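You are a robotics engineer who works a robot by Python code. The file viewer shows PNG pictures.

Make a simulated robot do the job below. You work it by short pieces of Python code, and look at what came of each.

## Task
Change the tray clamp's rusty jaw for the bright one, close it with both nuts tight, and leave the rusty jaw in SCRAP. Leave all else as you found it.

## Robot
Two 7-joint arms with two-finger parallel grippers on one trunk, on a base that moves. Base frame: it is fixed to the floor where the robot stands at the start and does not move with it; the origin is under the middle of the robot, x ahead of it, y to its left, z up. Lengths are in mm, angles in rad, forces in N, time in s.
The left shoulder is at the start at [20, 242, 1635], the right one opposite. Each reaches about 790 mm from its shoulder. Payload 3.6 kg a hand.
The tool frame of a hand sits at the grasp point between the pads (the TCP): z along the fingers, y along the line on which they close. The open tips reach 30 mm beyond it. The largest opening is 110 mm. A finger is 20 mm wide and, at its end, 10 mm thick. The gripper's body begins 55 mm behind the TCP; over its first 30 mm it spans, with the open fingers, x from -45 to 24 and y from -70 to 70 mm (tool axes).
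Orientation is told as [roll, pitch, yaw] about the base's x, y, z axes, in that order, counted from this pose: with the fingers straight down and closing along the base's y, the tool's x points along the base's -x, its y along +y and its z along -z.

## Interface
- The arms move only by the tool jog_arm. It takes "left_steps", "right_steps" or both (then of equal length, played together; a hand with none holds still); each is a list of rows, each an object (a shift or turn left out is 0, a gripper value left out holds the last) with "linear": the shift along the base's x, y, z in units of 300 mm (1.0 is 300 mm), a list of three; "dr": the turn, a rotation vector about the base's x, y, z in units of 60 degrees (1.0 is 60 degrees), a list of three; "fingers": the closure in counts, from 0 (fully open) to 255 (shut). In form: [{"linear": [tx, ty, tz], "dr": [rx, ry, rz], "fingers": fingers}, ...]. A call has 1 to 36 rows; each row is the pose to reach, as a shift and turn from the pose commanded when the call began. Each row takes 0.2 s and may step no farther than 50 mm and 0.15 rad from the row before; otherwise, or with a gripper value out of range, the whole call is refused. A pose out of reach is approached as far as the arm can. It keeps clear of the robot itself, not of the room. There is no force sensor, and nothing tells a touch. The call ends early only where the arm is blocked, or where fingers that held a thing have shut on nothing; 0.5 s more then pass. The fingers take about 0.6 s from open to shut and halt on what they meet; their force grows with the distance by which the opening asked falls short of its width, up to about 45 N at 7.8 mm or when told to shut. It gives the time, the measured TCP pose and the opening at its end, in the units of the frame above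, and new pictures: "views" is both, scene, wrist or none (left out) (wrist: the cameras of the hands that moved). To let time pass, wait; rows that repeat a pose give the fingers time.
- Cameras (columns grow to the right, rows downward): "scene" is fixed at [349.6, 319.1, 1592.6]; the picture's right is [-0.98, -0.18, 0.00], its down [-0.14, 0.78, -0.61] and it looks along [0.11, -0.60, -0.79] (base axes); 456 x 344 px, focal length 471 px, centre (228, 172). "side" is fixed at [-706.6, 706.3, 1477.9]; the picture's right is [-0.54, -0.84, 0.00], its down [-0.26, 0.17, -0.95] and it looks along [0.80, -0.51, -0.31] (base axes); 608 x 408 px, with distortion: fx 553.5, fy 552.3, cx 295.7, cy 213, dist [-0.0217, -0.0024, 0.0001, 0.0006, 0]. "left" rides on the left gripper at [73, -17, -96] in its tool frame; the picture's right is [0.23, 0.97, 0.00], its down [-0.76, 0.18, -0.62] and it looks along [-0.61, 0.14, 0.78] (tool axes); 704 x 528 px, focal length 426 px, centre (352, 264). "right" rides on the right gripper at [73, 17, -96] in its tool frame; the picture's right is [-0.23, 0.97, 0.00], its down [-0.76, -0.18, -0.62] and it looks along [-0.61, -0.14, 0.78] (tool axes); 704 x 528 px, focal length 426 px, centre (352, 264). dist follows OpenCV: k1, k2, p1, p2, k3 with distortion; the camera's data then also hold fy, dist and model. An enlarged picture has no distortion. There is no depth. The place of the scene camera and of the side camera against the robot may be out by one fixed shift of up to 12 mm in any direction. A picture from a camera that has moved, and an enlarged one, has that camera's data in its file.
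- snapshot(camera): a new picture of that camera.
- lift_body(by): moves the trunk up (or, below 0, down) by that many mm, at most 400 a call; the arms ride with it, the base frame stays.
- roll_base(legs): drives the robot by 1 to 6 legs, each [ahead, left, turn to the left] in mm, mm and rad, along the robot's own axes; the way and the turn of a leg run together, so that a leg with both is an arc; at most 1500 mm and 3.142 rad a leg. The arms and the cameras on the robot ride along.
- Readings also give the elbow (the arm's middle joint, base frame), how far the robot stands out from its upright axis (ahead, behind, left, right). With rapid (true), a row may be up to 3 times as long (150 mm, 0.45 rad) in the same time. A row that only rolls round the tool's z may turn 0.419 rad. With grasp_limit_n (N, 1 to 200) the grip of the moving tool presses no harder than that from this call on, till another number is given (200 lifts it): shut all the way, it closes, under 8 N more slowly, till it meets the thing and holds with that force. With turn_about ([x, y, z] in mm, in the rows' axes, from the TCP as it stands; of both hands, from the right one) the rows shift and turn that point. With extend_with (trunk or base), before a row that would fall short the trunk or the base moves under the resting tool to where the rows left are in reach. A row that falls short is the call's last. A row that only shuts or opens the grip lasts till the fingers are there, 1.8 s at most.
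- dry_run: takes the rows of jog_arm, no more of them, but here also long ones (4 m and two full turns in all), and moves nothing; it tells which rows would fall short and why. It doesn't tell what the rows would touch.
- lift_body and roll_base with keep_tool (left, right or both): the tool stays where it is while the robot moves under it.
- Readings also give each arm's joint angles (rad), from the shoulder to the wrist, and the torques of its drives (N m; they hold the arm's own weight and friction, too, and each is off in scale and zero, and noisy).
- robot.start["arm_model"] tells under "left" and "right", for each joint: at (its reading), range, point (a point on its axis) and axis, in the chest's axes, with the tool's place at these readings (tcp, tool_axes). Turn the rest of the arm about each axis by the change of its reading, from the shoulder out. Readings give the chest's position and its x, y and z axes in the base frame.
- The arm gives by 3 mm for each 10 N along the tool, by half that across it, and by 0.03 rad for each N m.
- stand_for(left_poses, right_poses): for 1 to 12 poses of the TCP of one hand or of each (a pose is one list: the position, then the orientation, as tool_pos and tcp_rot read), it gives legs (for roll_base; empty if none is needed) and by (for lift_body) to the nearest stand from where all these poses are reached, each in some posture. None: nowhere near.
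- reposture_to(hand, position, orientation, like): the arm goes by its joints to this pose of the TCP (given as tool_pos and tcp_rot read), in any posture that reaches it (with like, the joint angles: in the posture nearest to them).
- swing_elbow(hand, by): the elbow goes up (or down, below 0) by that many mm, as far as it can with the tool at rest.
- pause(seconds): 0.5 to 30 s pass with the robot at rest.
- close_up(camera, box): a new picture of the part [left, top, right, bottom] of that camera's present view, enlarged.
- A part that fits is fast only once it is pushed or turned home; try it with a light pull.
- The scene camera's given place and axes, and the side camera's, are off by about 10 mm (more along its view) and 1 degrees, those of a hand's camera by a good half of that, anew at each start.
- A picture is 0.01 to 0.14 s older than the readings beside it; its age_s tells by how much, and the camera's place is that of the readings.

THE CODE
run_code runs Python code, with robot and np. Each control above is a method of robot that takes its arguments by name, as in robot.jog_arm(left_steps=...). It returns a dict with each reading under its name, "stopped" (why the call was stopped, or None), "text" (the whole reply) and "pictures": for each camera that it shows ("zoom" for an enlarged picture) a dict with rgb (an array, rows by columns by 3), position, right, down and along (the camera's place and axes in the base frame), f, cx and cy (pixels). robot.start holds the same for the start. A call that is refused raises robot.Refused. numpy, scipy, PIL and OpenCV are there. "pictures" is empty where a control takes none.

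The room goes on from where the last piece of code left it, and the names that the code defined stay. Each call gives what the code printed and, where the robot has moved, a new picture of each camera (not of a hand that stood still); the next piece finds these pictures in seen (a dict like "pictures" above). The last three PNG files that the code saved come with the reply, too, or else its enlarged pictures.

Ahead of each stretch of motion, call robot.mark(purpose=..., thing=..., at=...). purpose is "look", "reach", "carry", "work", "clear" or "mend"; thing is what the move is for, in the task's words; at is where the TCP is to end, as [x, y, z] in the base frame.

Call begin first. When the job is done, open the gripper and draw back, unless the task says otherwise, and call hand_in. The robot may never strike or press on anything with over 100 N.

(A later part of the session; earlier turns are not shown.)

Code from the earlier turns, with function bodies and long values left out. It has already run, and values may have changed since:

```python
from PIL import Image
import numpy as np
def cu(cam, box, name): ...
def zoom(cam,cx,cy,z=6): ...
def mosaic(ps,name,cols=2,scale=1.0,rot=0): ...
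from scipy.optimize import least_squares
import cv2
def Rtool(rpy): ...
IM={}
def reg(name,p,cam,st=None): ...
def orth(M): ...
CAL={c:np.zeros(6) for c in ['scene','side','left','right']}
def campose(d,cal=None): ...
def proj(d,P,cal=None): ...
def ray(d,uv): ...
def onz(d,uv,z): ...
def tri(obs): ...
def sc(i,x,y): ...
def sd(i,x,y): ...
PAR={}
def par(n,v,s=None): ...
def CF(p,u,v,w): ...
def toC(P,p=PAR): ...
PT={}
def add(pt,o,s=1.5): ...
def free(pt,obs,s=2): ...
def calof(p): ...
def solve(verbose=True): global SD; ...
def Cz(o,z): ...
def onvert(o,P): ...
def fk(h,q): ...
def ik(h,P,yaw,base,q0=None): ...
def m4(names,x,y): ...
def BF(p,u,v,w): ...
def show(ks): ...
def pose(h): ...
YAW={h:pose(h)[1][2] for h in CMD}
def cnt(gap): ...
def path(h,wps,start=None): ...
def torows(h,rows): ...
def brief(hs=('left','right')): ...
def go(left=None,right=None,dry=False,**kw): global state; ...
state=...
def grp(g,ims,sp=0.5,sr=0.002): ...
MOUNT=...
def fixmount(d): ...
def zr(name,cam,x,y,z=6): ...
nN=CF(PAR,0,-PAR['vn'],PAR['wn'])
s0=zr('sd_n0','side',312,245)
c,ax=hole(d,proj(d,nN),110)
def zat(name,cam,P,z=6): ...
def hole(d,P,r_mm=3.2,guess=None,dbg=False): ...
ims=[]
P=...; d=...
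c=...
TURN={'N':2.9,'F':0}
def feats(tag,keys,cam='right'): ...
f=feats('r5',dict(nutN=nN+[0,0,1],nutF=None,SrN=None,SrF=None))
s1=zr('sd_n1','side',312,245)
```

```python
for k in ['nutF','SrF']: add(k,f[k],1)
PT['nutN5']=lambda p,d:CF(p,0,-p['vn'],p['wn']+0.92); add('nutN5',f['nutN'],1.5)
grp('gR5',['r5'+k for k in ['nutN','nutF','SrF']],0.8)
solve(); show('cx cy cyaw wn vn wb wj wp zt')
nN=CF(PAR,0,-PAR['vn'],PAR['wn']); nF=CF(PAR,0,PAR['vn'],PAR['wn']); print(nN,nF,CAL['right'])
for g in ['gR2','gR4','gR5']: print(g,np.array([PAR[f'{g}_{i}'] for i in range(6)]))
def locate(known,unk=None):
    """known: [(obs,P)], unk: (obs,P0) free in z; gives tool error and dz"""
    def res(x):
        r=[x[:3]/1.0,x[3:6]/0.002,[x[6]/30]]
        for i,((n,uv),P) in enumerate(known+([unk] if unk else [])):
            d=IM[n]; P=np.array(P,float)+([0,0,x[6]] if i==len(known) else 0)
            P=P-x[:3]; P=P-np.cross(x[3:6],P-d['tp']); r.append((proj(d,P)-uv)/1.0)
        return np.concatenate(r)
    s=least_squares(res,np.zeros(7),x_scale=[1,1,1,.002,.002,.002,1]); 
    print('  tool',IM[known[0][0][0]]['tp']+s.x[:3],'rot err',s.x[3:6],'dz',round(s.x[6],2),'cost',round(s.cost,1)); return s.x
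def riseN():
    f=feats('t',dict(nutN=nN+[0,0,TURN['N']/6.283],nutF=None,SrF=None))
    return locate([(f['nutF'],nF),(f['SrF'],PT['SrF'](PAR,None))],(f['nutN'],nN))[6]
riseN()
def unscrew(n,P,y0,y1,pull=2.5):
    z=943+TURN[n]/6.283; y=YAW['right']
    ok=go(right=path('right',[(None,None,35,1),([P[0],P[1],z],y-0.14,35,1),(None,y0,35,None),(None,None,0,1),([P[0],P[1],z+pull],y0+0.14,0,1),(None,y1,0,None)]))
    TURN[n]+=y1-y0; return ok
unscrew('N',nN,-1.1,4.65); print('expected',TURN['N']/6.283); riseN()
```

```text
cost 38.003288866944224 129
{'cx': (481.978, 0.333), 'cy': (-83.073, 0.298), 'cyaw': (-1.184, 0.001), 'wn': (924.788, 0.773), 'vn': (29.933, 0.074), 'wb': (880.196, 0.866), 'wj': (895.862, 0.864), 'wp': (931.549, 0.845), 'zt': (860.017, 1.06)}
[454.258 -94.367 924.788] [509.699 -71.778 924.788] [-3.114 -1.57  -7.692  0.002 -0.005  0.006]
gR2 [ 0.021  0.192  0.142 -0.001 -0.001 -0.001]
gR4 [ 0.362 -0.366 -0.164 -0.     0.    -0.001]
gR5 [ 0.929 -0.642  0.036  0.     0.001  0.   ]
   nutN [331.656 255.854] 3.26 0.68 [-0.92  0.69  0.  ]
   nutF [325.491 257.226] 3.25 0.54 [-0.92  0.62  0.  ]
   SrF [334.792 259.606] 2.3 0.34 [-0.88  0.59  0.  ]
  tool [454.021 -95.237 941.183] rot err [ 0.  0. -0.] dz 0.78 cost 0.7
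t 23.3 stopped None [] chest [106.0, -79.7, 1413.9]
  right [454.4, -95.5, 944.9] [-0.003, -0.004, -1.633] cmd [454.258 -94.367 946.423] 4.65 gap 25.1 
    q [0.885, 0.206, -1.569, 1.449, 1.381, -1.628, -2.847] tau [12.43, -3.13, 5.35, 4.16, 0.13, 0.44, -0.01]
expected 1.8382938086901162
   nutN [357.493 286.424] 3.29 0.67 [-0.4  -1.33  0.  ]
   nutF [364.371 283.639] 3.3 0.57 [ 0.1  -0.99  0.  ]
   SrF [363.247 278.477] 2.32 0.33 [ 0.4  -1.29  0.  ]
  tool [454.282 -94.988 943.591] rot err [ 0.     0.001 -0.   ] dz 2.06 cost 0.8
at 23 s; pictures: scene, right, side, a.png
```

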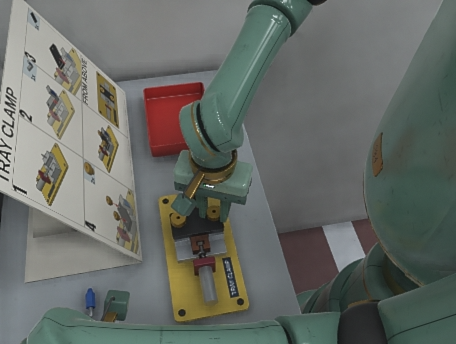

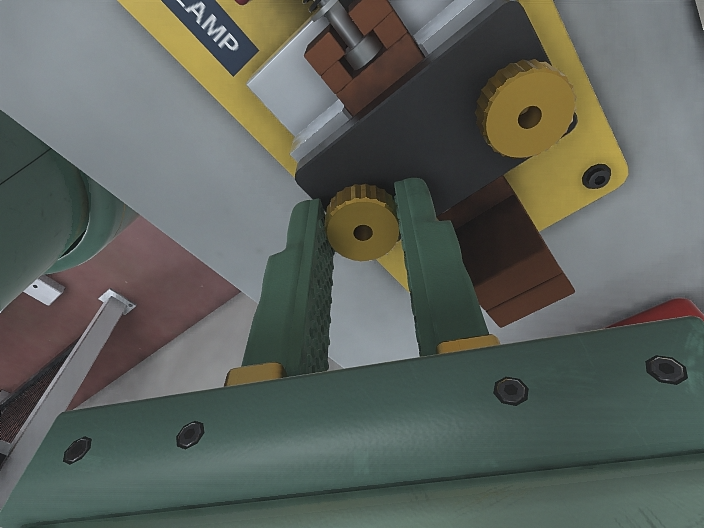

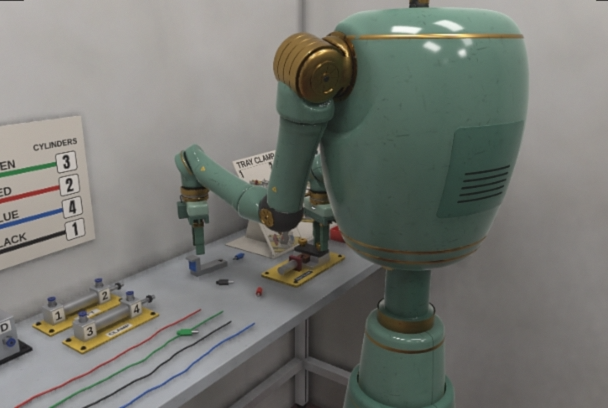

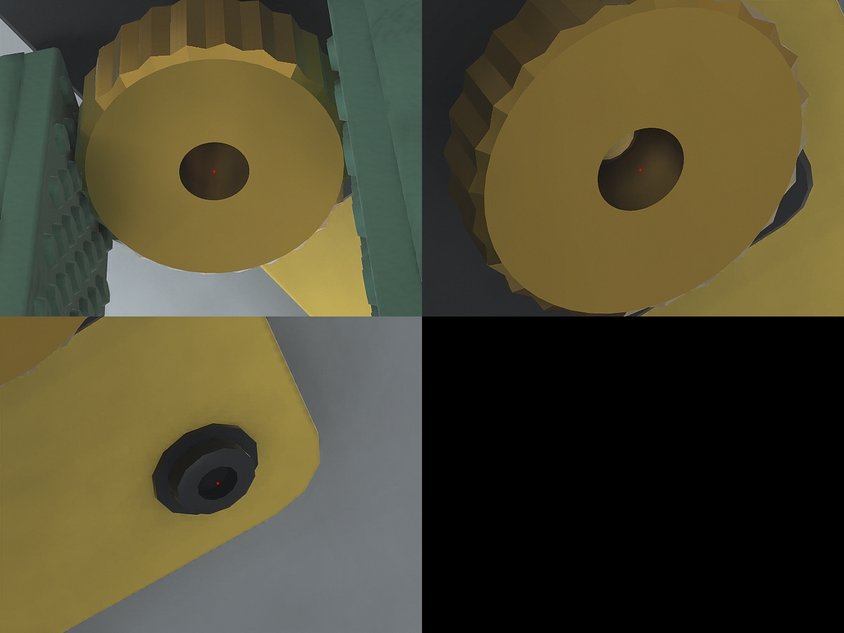

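```python
last=2.0
for i in range(4):
    ok=unscrew('N',nN,-1.1,4.65); print('expected',TURN['N']/6.283); dz=riseN()
    if not ok or abs(dz-TURN['N']/6.283)>0.6: break
s1=zr('sd_n1','side',312,245)
mosaic([s0['rgb'][150:270,300:420],s1['rgb'][150:270,300:420]],'b.png',2,4)
```

```text
t 30.8 stopped None [] chest [106.0, -79.3, 1414.1]
  right [454.5, -94.4, 944.4] [0.001, -0.001, -1.629] cmd [454.258 -94.367 947.338] 4.65 gap 25.1 
    q [0.881, 0.209, -1.567, 1.456, 1.375, -1.632, -2.847] tau [12.62, -2.28, 5.25, 3.58, -0.21, 0.02, -0.01]
expected 2.7534617221072737
   nutN [355.565 258.571] 3.26 0.67 [0.16 0.08 0.  ]
   nutF [357.713 254.07 ] 3.28 0.57 [0.18 0.18 0.  ]
   SrF [354.75  258.002] 2.3 0.33 [0.09 0.25 0.  ]
  tool [454.181 -94.762 944.494] rot err [-0. -0.  0.] dz 2.94 cost 0.1
t 38.5 stopped None [] chest [106.7, -80.2, 1414.8]
  right [453.5, -94.8, 944.1] [0.0, 0.001, -1.632] cmd [454.258 -94.367 948.253] 4.65 gap 25.1 
    q [0.883, 0.211, -1.566, 1.461, 1.379, -1.637, -2.838] tau [11.23, -1.75, 4.7, 4.24, 0.17, -0.05, -0.05]
expected 3.668629635524431
   nutN [340.081 258.526] 3.22 0.66 [-0.78  0.29  0.  ]
   nutF [328.177 263.184] 3.25 0.57 [-1.17  0.19  0.  ]
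   SrF [333.28  258.248] 2.29 0.32 [-1.4   0.64  0.  ]
  tool [454.189 -94.573 945.285] rot err [-0.002 -0.001 -0.001] dz 3.73 cost 1.4
t 46.1 stopped None [] chest [106.9, -80.4, 1415.0]
  right [453.9, -94.3, 947.6] [0.0, 0.002, -1.632] cmd [454.258 -94.367 949.169] 4.65 gap 24.8 
    q [0.885, 0.213, -1.564, 1.463, 1.382, -1.635, -2.845] tau [10.48, -1.49, 4.19, 3.24, 0.0, -0.06, 0.08]
expected 4.583797548941588
   nutN [345.705 278.791] 3.3 0.68 [-0.79 -1.23  0.  ]
   nutF [345.812 272.32 ] 3.26 0.56 [-0.41 -0.66  0.  ]
   SrF [345.681 272.417] 2.31 0.31 [-0.5  -0.94  0.  ]
  tool [454.313 -94.205 947.272] rot err [ 0.001 -0.001  0.002] dz 5.41 cost 1.1
at 46 s; pictures: scene, right, side, a.png, b.png
```

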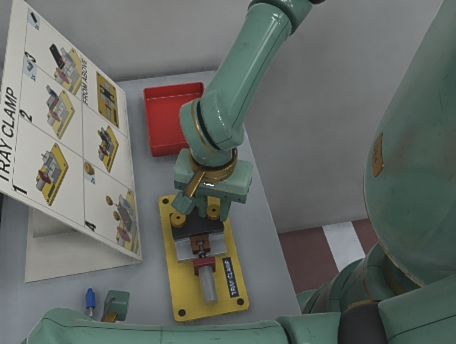

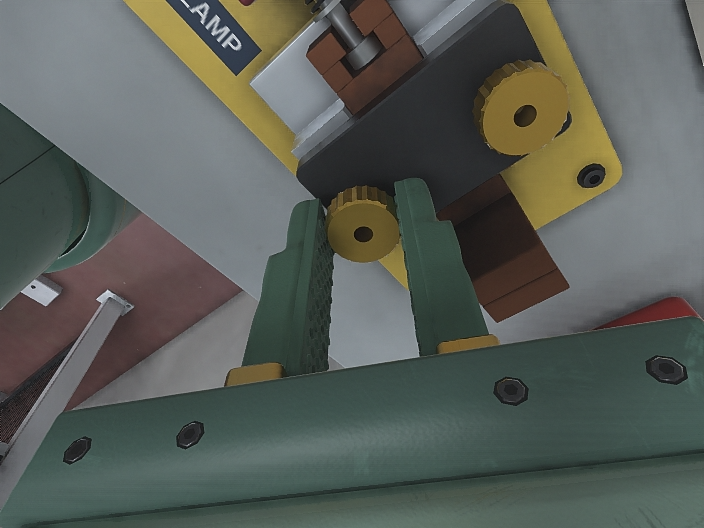

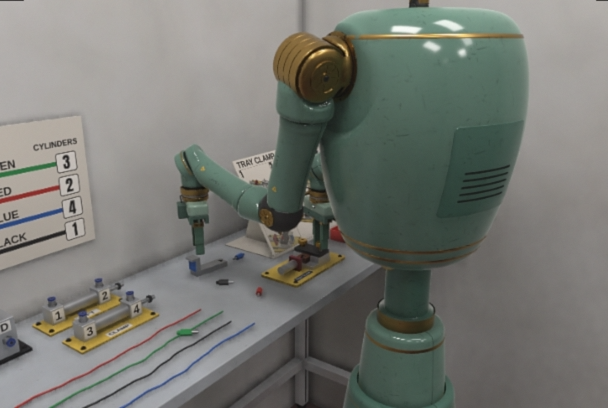

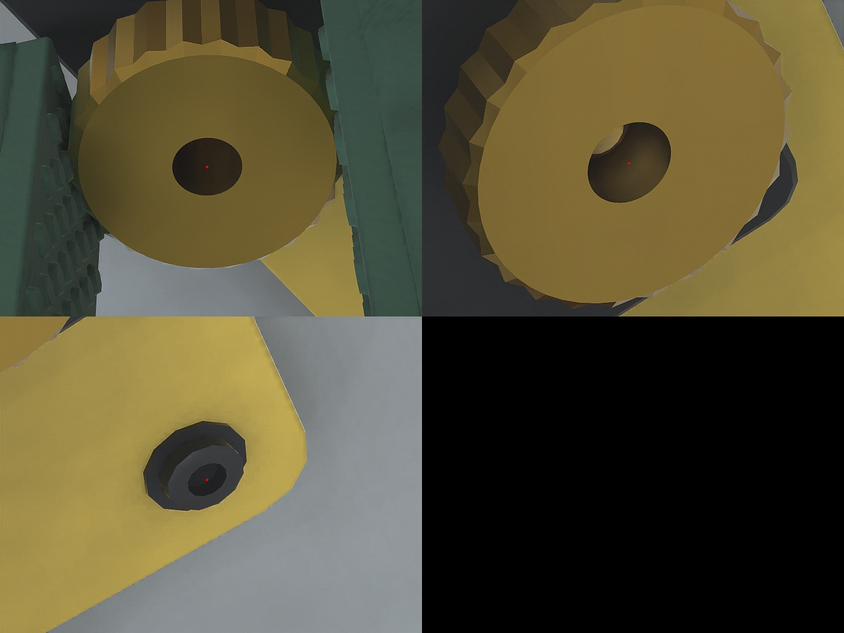

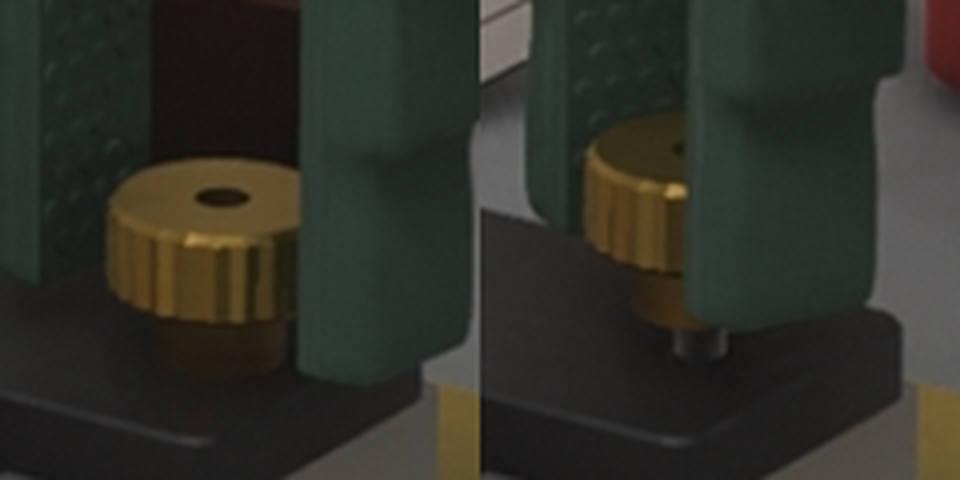

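```python
spotN=CF(PAR,135,-55,860); spotF=CF(PAR,135,15,860); print(spotN,spotF)
robot.mark(purpose='carry',thing='near nut',at=[float(spotN[0]),float(spotN[1]),897])
go(right=path('right',[([nN[0],nN[1],955],None,0,1)]))
f=feats('t',dict(nutN=nN+[0,0,11],nutF=None,SrF=None))
locate([(f['nutF'],nF),(f['SrF'],PT['SrF'](PAR,None))],(f['nutN'],nN))
s1=zr('sd_n1','side',312,245)
mosaic([s0['rgb'][150:270,300:420],s1['rgb'][150:270,300:420]],'b.png',2,5)
```

```text
[ 481.982 -228.846  860.   ] [ 546.808 -202.434  860.   ]
t 46.7 stopped None [] chest [107.0, -80.3, 1415.0]
  right [453.8, -93.7, 952.2] [-0.001, 0.005, -1.632] cmd [454.258 -94.367 955.   ] 4.65 gap 24.8 
    q [0.894, 0.218, -1.562, 1.482, 1.395, -1.649, -2.829] tau [10.69, -2.22, 4.31, 3.15, 0.15, 0.0, 0.06]
   nutN [339.808 251.749] 3.25 0.66 [-0.62  0.56  0.  ]
   nutF [341.891 242.607] 3.26 0.54 [-0.46  0.9   0.  ]
   SrF [346.313 248.414] 2.3 0.32 [-0.45  1.09  0.  ]
  tool [454.165 -94.805 952.383] rot err [-0.002 -0.    -0.001] dz 11.42 cost 1.2
at 47 s; pictures: scene, right, side, a.png, b.png
```

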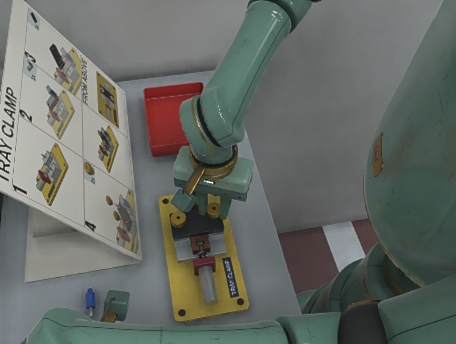

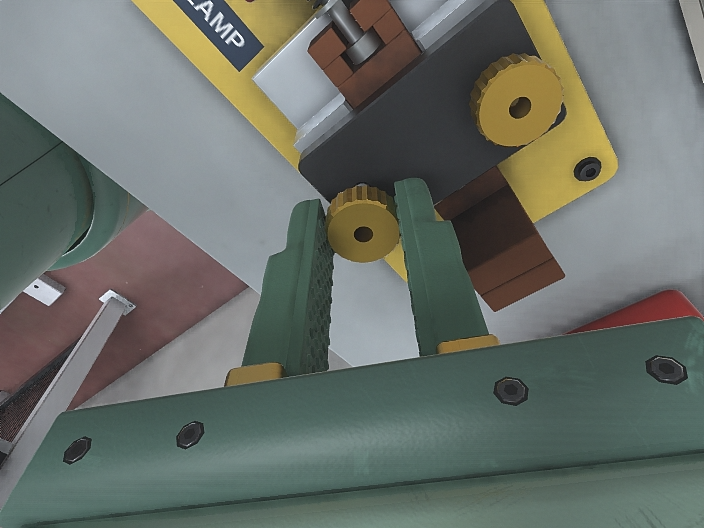

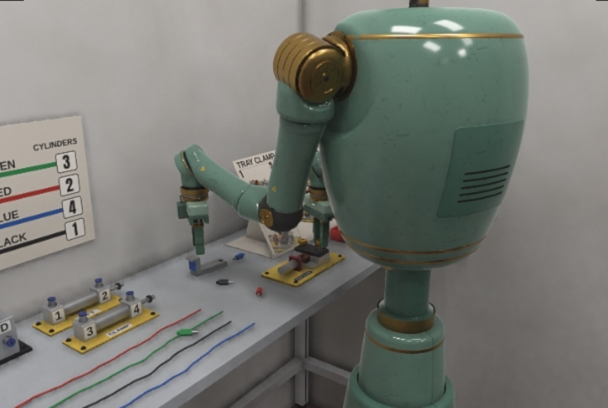

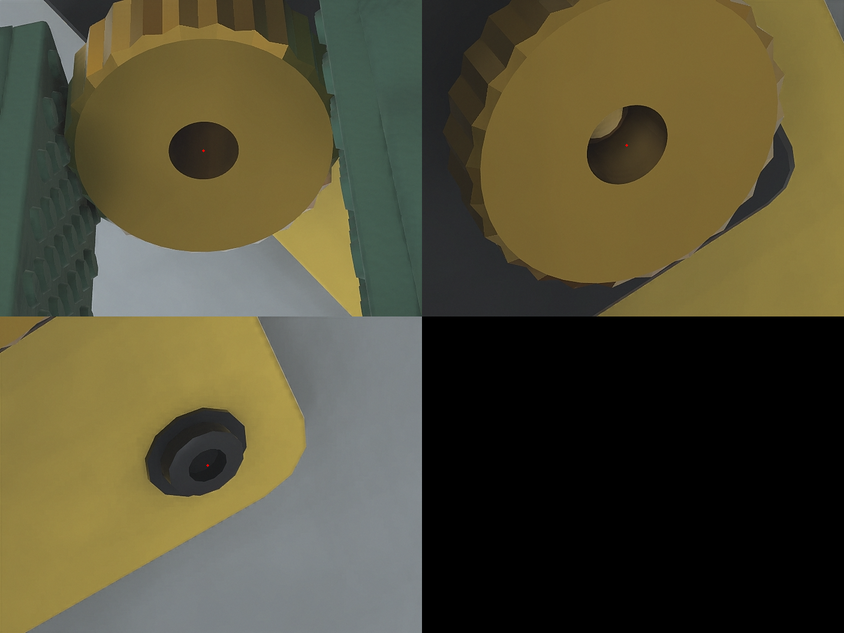

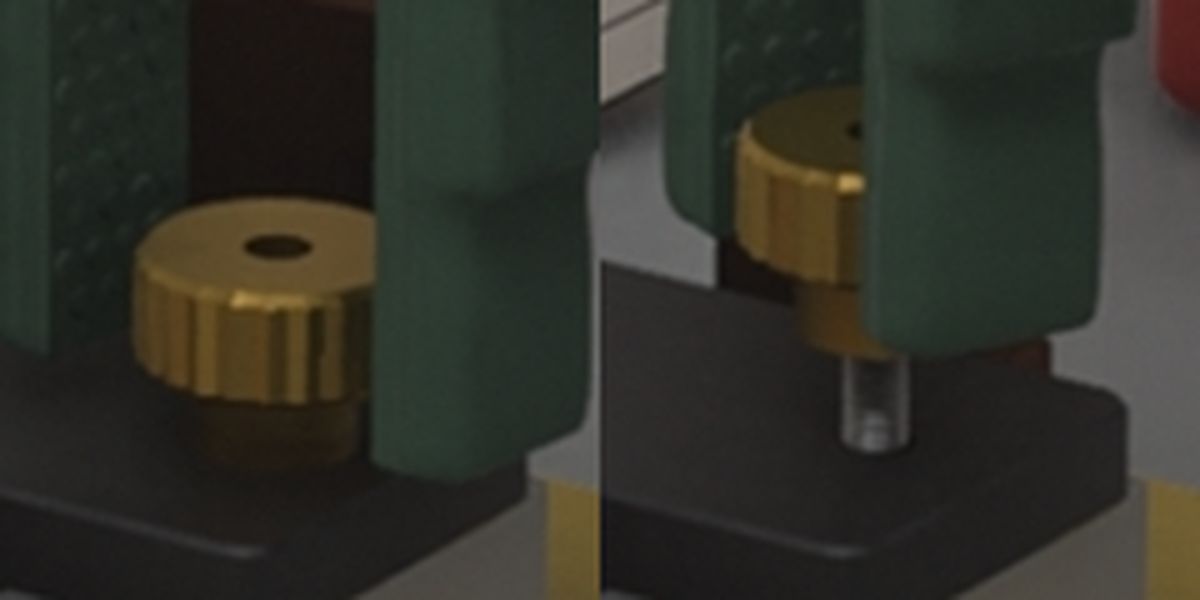

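```python
spotN=CF(PAR,156,42,860); spotF=CF(PAR,114,42,860)
def at(P,z): return [float(P[0]),float(P[1]),float(z)]
robot.mark(purpose='carry',thing='near nut',at=at(spotN,896))
mid=nN+(spotN-nN)*0.85
ok=go(right=path('right',[(at(nN,975),None,0,2),(at(nN+(spotN-nN)*0.08,988),4.3,0,1),(at(mid,980),2.6,0,4),(at(spotN,950),2.2,0,1),(at(spotN,920),1.958,0,1),(at(spotN,903),None,0,1),(at(spotN,896.3),None,0,2)]),rapid=True)
f=feats('t',dict(nutN=at(spotN,878.3),SrF=None,nutF=None))
locate([(f['nutF'],nF),(f['SrF'],PT['SrF'](PAR,None))])
```

```text
t 49.3 stopped None [] chest [106.9, -80.3, 1415.0]
  right [580.3, -212.1, 894.9] [-0.001, 0.001, 1.957] cmd [ 579.736 -211.694  896.3  ] 1.958 gap 24.8 
    q [0.862, 0.201, -1.316, 0.848, 1.354, -1.388, -0.883] tau [12.28, 0.22, 3.11, 2.68, 0.01, 0.08, 0.1]
   nutN [342.52 254.36] 3.2 0.7 [ 0.61 -0.3   0.  ]
   SrF [353.248 227.19 ] 1.99 0.04 [ 0.76 -3.96  0.  ]
   nutF [316.888 691.635] 2.85 0.0 [2.78 0.16 0.  ]
  tool [ 580.352 -207.817  895.469] rot err [ 0.002 -0.018  0.021] dz 0.0 cost 138.8
at 49 s; pictures: scene, right, side, a.png
```

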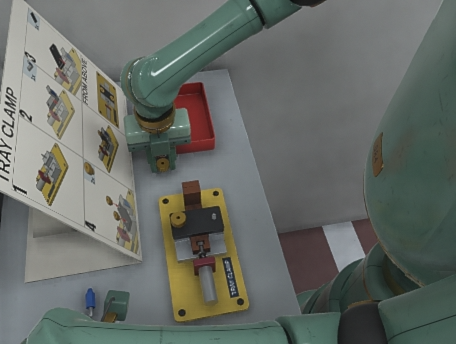

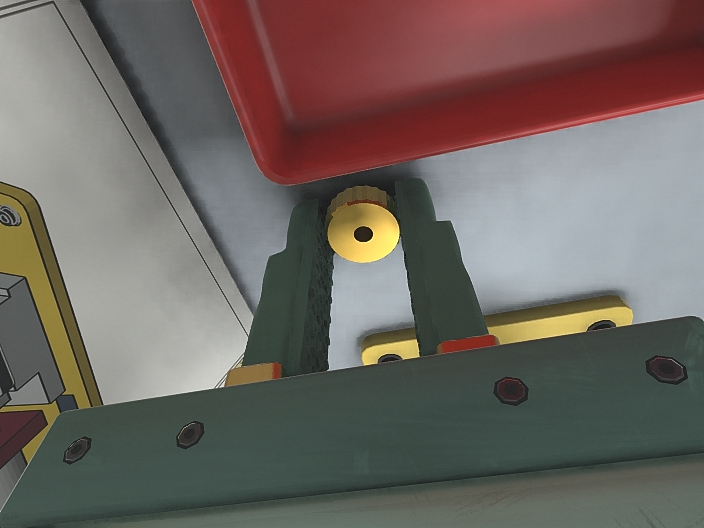

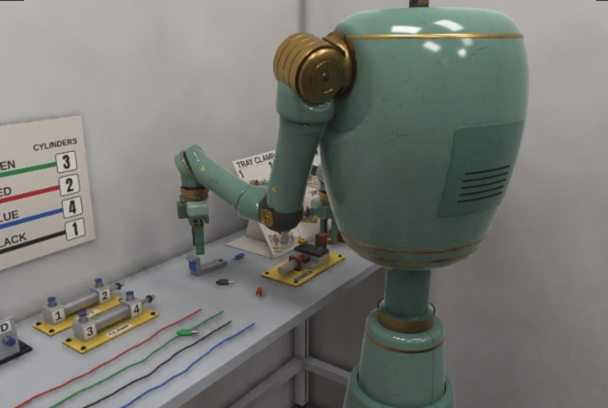

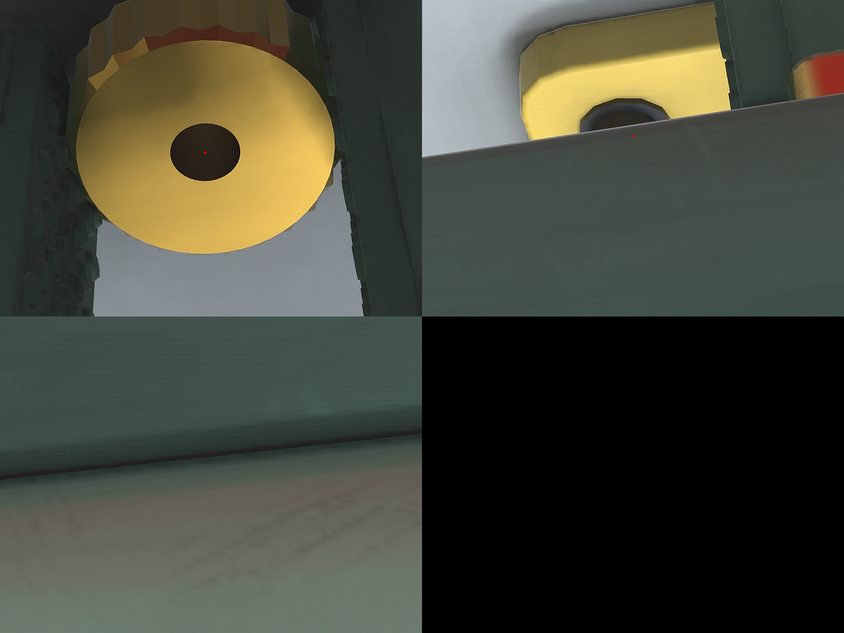

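```python
robot.mark(purpose='reach',thing='far nut',at=at(nF,943))
L=lambda a,b,t:np.array(a)+(np.array(b)-np.array(a))*t
ok=go(right=path('right',[(None,None,37,1),(at(spotN,915),None,37,1),(at(spotN,955),1.6,37,1),(at(L(spotN,nF,.12),980),1.2,37,1),(at(L(spotN,nF,.92),982),-0.8,37,5),(at(nF,968),-1.2,37,1),(at(nF,957),-1.2,37,1),(at(nF,943),-1.2,37,2)]),rapid=True)
f=feats('t',dict(nutF=None,SrN=None,SrF=None))
locate([(f['nutF'],nF),(f['SrF'],PT['SrF'](PAR,None))])
go(right=path('right',[(None,4.55,0,None)]),dry=True)
d=zat('stud','right',at(nN,914)); Image.fromarray(d['rgb']).save('b.png')
```

```text
t 52.5 stopped None [] chest [107.0, -80.2, 1414.8]
  right [509.9, -72.5, 940.6] [0.001, -0.002, -1.196] cmd [509.699 -71.778 943.   ] -1.2 gap 36.8 
    q [0.768, 0.03, -1.244, 1.133, 1.244, -1.73, 2.747] tau [10.87, -2.88, 3.17, 4.21, 0.0, 0.04, 0.05]
   nutF [354.6 253.7] 3.25 0.67 [-0.02  0.57  0.  ]
   SrN [396.823 294.134] 2.14 0.01 [ 4.09 -3.7   0.  ]
   SrF [352.827 256.493] 2.3 0.29 [-0.17  0.73  0.  ]
  tool [509.769 -72.744 941.244] rot err [-0.001 -0.     0.   ] dz 0.0 cost 0.2
15 right hand would fall short: row 9, 10, 11, 12, 13, 14, 15 (row 9: the arm would meet the robot's body; short by 0.0 mm and 2.339 rad; another posture of the arm reaches the last pose; with extend_with the robot looks for a place from which the rows are in reach)
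at 53 s; pictures: scene, right, side, a.png, b.png
```

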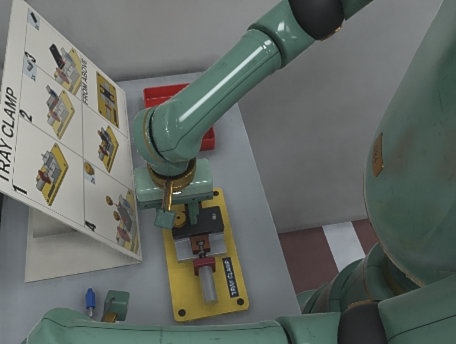

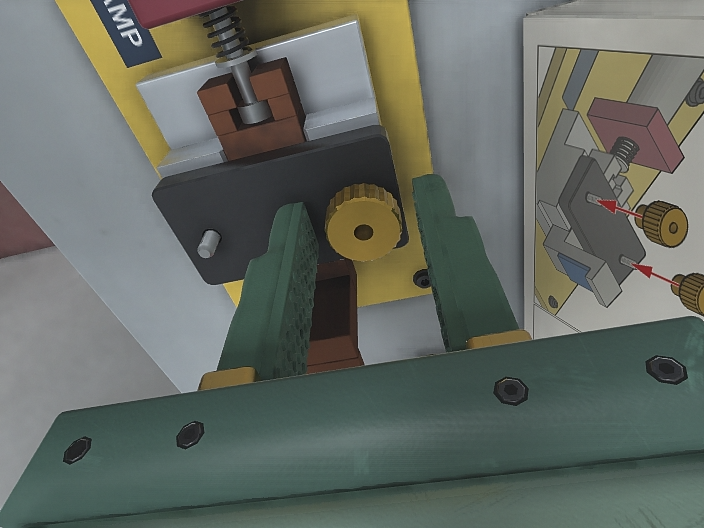

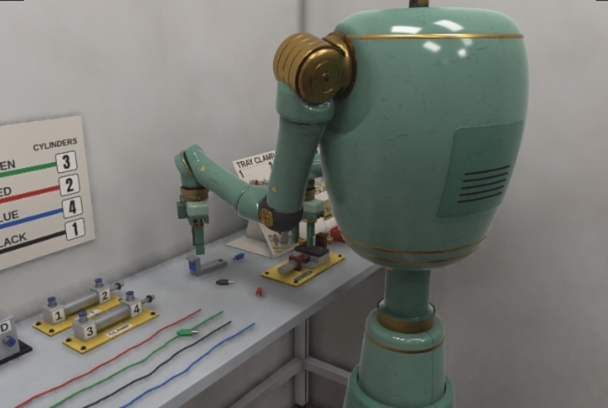

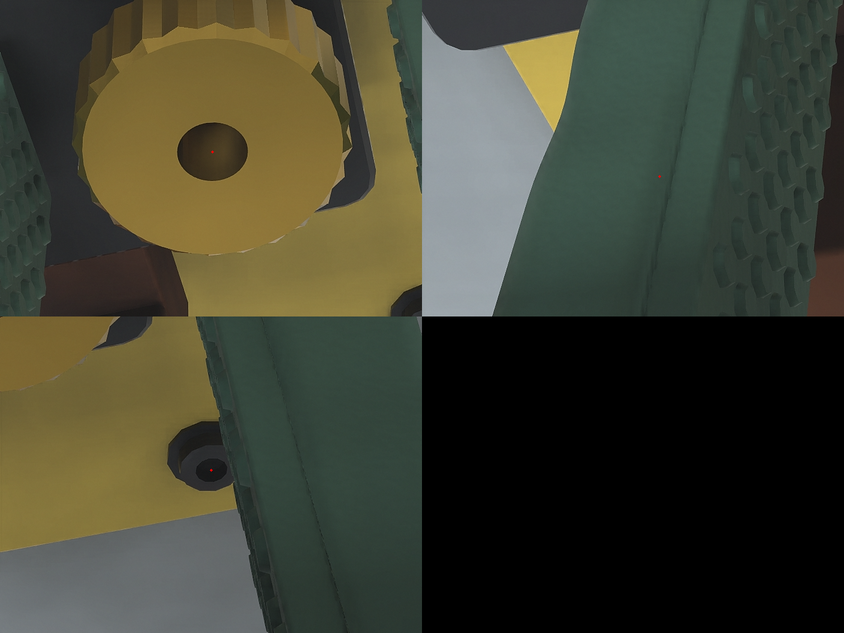

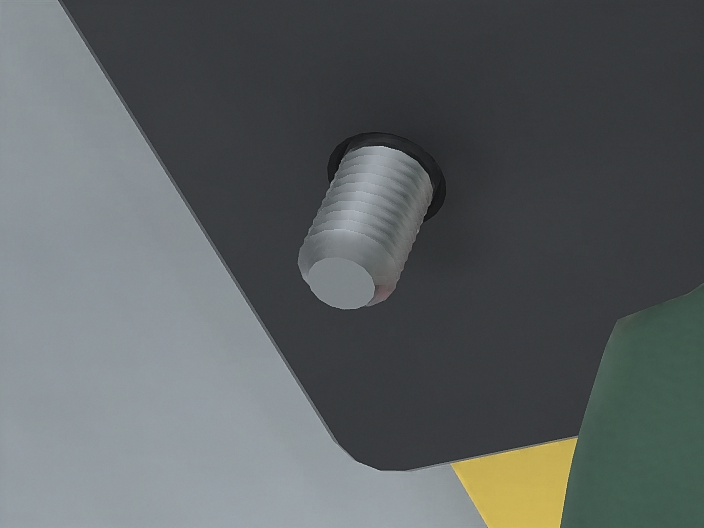

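```python
x=locate([(f['nutF'],nF),(f['SrF'],PT['SrF'](PAR,None))],(('stud',np.array([341.5,283])),nN)); zstud=nN[2]+x[6]
x=locate([(f['nutF'],nF),(f['SrF'],PT['SrF'](PAR,None))],(('stud',np.array([387,179])),nN)); zcov=nN[2]+x[6]; print(zstud,zcov)
def canreach(**kw):
    a={h+'_steps':torows(h,r) for h,r in kw.items()}; t=robot.dry_run(**a)['text']; print(t); return 'every row' in t
robot.mark(purpose='work',thing='far nut (unscrew)',at=at(nF,948))
ok=go(right=path('right',[(None,None,0,1),(at(nF,944),-0.92,0,2),(None,1.95,0,None)])); TURN['F']=3.15
r=path('right',[(None,4.55,0,None)])
if ok and canreach(right=r):
    go(right=r); TURN['F']+=2.6
```

```text
tool [509.81  -72.944 940.947] rot err [-0.001 -0.001  0.   ] dz -7.91 cost 0.4
  tool [509.818 -72.994 940.872] rot err [-0.001 -0.001  0.   ] dz -19.02 cost 0.6
916.8761773139009 905.7670403619659
t 55.4 stopped None [] chest [106.8, -79.9, 1414.7]
  right [509.6, -70.9, 941.1] [0.002, -0.002, 1.953] cmd [509.699 -71.778 944.   ] 1.95 gap 24.7 
    q [0.904, 0.054, -1.475, 1.129, 1.395, -1.59, -0.361] tau [12.28, -1.18, 3.9, 2.97, -0.16, -0.23, 0.1]
every row is in reach
t 57.1 stopped None [] chest [107.0, -80.7, 1414.5]
  right [510.4, -72.3, 942.7] [0.002, -0.004, -1.733] cmd [509.699 -71.778 944.   ] 4.55 gap 24.7 
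    q [0.984, 0.059, -1.614, 1.136, 1.468, -1.504, -2.936] tau [12.77, -3.61, 4.4, 3.36, 0.03, 0.27, 0.1]
at 57 s; pictures: scene, right, side
```

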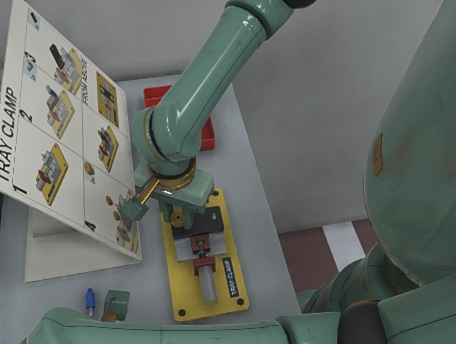

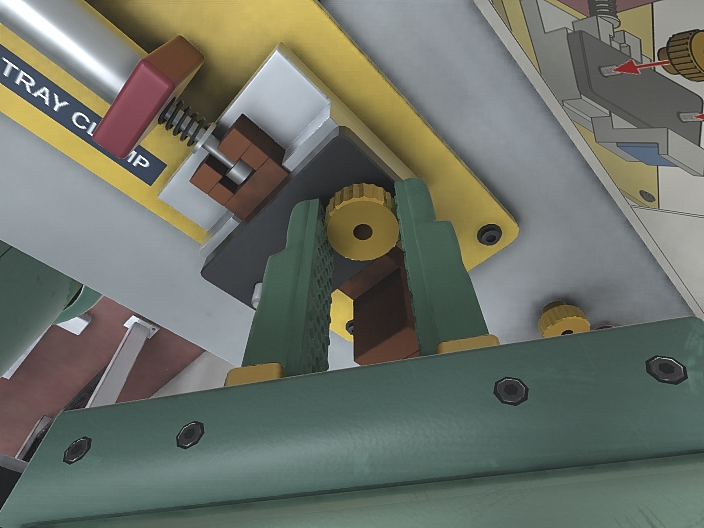

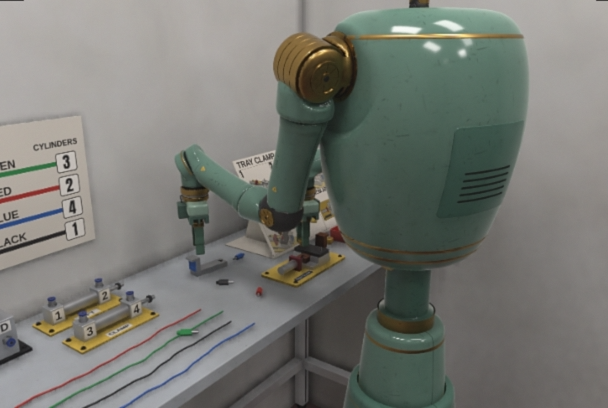

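```python
def riseF():
    f=feats('t',dict(nutF=nF+[0,0,TURN['F']/6.283],SrF=None))
    return locate([(f['SrF'],PT['SrF'](PAR,None))],(f['nutF'],nF))[6]
riseF(); crops=[s0['rgb'][130:230,200:300]]
for i in range(4):
    ok=unscrew('F',nF,-1.25,4.5,pull=[1.5,1.5,3,3.5][i]); print('expected',TURN['F']/6.283); dz=riseF()
    crops.append(zr('sd_n1','side',312,245)['rgb'][130:230,200:300])
    if not ok or abs(dz-TURN['F']/6.283)>1.2: break
mosaic(crops,'b.png',5,3)
```

```text
nutF [364.282 256.068] 3.28 0.69 [ 0.55 -0.    0.  ]
   SrF [362.516 259.691] 2.3 0.29 [ 0.63 -0.11  0.  ]
  tool [509.565 -72.518 942.597] rot err [ 0.  0. -0.] dz 0.81 cost 0.2
t 64.8 stopped None [] chest [106.9, -80.3, 1415.1]
  right [509.9, -71.4, 942.8] [-0.003, 0.001, -1.778] cmd [509.699 -71.778 945.415] 4.5 gap 24.5 
    q [0.969, 0.061, -1.587, 1.134, 1.457, -1.517, -2.901] tau [13.15, -2.43, 4.21, 2.7, -0.06, 0.06, 0.06]
expected 1.8303358268343146
   nutF [350.135 249.395] 3.25 0.7 [0.12 0.62 0.  ]
   SrF [350.863 254.104] 2.3 0.29 [0.06 0.65 0.  ]
  tool [509.721 -72.024 943.254] rot err [-0.  0. -0.] dz 1.79 cost 0.1
t 72.6 stopped None [] chest [105.4, -78.7, 1413.6]
  right [509.5, -71.9, 944.3] [0.003, 0.001, -1.782] cmd [509.699 -71.778 946.33 ] 4.5 gap 24.6 
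    q [0.977, 0.063, -1.597, 1.143, 1.463, -1.517, -2.885] tau [12.59, -2.35, 4.42, 2.21, -0.19, 0.08, -0.01]
expected 2.745503740251472
   nutF [350.539 265.534] 3.25 0.7 [-0.31 -0.3   0.  ]
   SrF [350.905 264.8  ] 2.3 0.28 [-0.25 -0.34  0.  ]
  tool [509.594 -71.899 944.233] rot err [ 0. -0.  0.] dz 2.76 cost 0.1
t 80.2 stopped None [] chest [105.8, -78.7, 1414.0]
  right [511.7, -70.8, 945.3] [0.002, 0.002, -1.784] cmd [509.699 -71.778 948.746] 4.5 gap 24.6 
    q [0.972, 0.063, -1.587, 1.147, 1.457, -1.527, -2.882] tau [14.75, -2.46, 5.11, 3.07, -0.28, 0.09, -0.01]
expected 3.6606716536686292
   nutF [377.274 236.803] 3.25 0.7 [1.68 0.78 0.  ]
   SrF [373.17 241.63] 2.3 0.28 [1.83 1.11 0.  ]
  tool [509.666 -71.828 945.747] rot err [-0.     0.001 -0.001] dz 4.08 cost 2.1
t 88.2 stopped None [] chest [106.1, -79.3, 1414.9]
  right [510.1, -71.6, 949.5] [-0.001, 0.001, -1.78] cmd [509.699 -71.778 950.161] 4.5 gap 24.6 
    q [0.974, 0.068, -1.581, 1.159, 1.463, -1.536, -2.878] tau [12.0, -2.04, 4.02, 2.1, 0.11, 0.01, 0.08]
expected 4.5758395670857865
   nutF [357.316 289.279] 3.34 0.7 [-0.86 -1.59  0.  ]
   SrF [360.353 264.091] 2.31 0.29 [ 0.24 -0.16  0.  ]
  tool [509.665 -72.002 948.684] rot err [ 0.     0.001 -0.001] dz 7.12 cost 0.8
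at 88 s; pictures: scene, right, side, a.png, b.png
```

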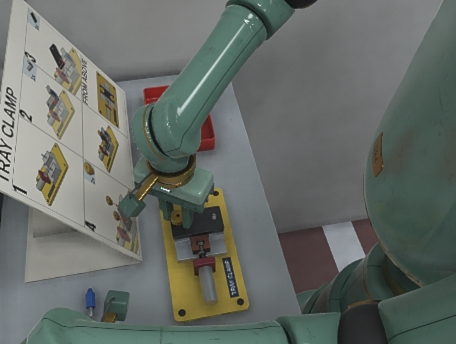

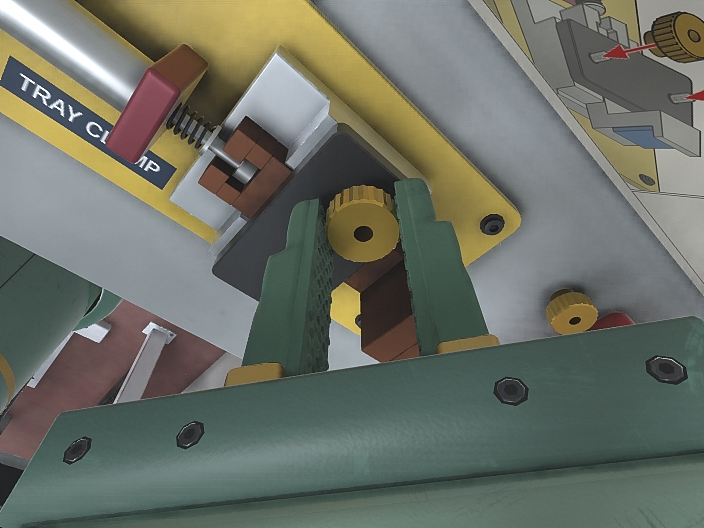

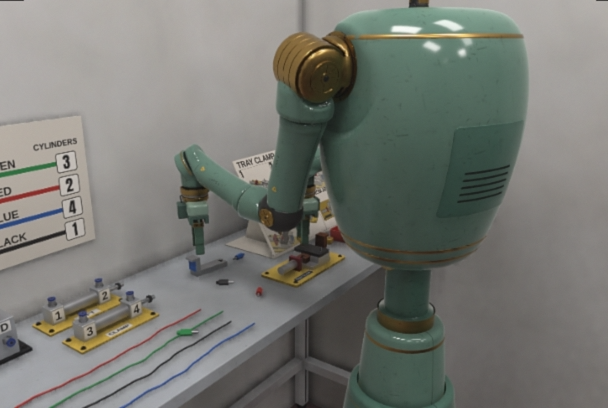

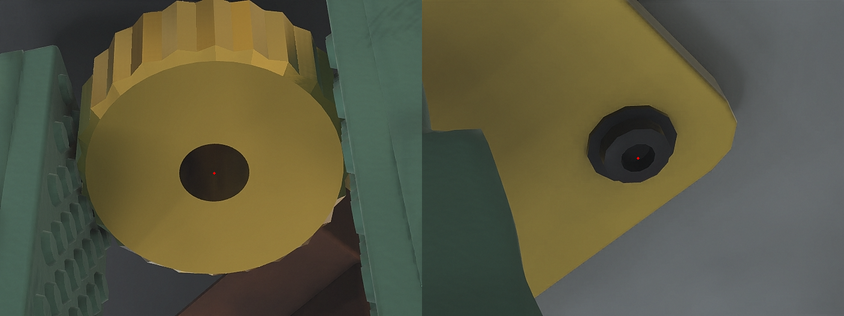

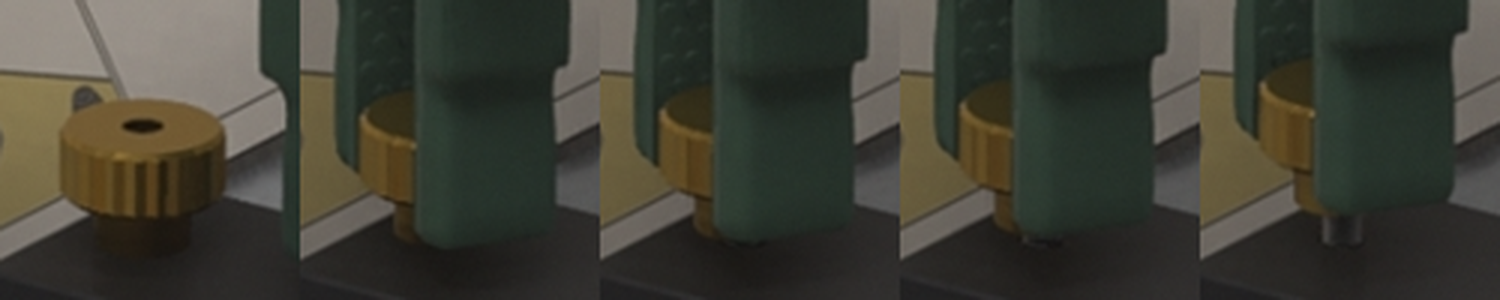

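```python
robot.mark(purpose='carry',thing='far nut',at=at(spotF,896))
ok=go(right=path('right',[(at(nF,958),None,0,1),(at(nF,975),None,0,1),(at(L(nF,spotF,.08),988),4.15,0,1),(at(L(nF,spotF,.87),982),2.55,0,4),(at(spotF,950),2.2,0,1),(at(spotF,920),1.958,0,1),(at(spotF,903),None,0,1),(at(spotF,896.6),None,0,2)]),rapid=True)
f=feats('t',dict(nutF=at(spotF,879),nutN=at(spotN,879)))
print(IM['tnutF']['tp'])
```

```text
t 90.8 stopped None [] chest [105.9, -79.3, 1415.3]
  right [563.7, -173.4, 896.5] [0.004, 0.002, 1.963] cmd [ 563.888 -172.798  896.6  ] 1.958 gap 24.6 
    q [0.918, 0.155, -1.503, 0.88, 1.431, -1.34, -0.766] tau [11.96, -1.05, 3.08, 1.71, -0.12, 0.16, 0.01]
   nutF [357.77  258.333] 3.21 0.7 [-0.29 -0.37  0.  ]
   nutN [350.478 255.143] 3.28 0.34 [ 0.08 -0.3   0.  ]
[ 563.665 -173.294  896.437]
at 91 s; pictures: scene, right, side, a.png
```

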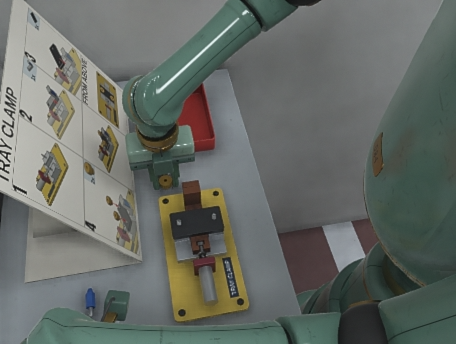

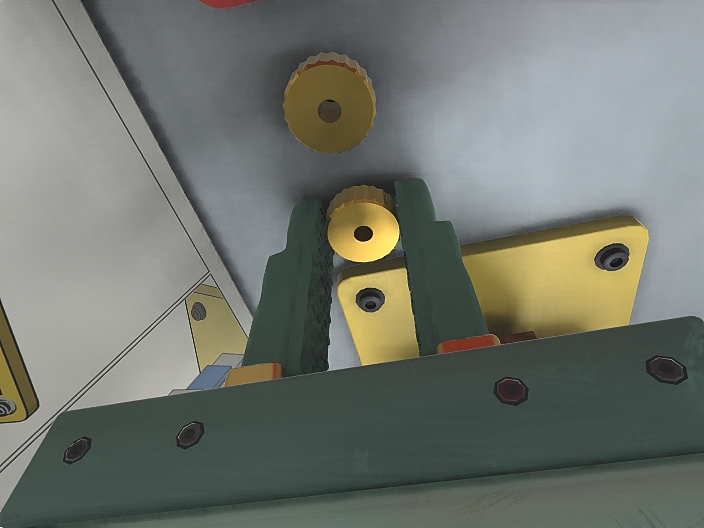

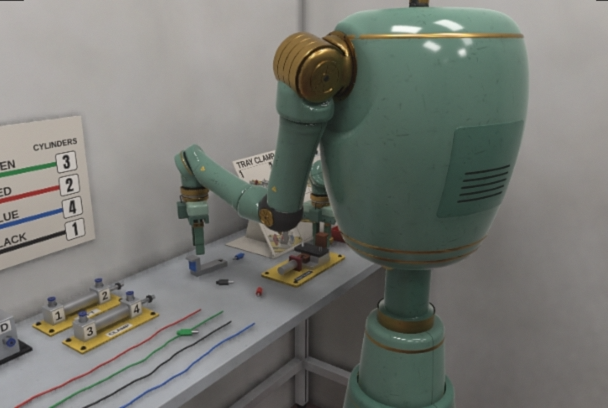

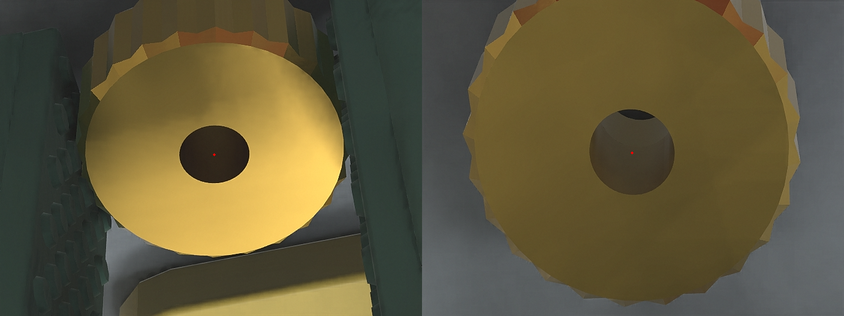

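```python
cC=CF(PAR,0,0,0); YC=PAR['cyaw']+np.pi
robot.mark(purpose='reach',thing='cover plate',at=at(cC,929))
ok=go(right=path('right',[(None,None,37,1),(at(spotF,915),None,37,1),(at(spotF,958),None,37,1),(at(L(spotF,cC,.2),982),YC,70,1),(at(L(spotF,cC,.9),980),YC,104,2),(at(cC,962),YC,104,1),(at(cC,942),YC,104,1),(at(cC,929.3),YC,104,2)]))
A=['r6a','r6b','r6c','r6d']
mosaic([zat('r6a','right',CF(PAR,5,38,903),3),zat('r6b','right',CF(PAR,5,-38,903),3),zat('r6c','right',CF(PAR,52,0,925),3),zat('r6d','right',CF(PAR,-42,0,895),5)],'b.png')
f=feats('r6',dict(SrN=None,SrF=None))
sc_before=zr('sc_b','scene',201,245)
```

```text
t 93.3 stopped None [] chest [106.1, -79.2, 1414.6]
  right [482.6, -84.1, 927.6] [0.004, 0.004, 1.963] cmd [481.978 -83.073 929.3  ] 1.958 gap 104.2 
    q [0.92, 0.119, -1.604, 1.246, 1.398, -1.522, -0.283] tau [11.52, -2.0, 4.06, 3.0, -0.03, 0.04, 0.1]
   SrN [ 279.976 -541.184] 2.35 0.0 [ 3.71 -1.26  0.  ]
   SrF [334.724   8.033] 2.31 0.23 [ 0.48 -1.1   0.  ]
at 93 s; pictures: scene, right, side, b.png, a.png
```

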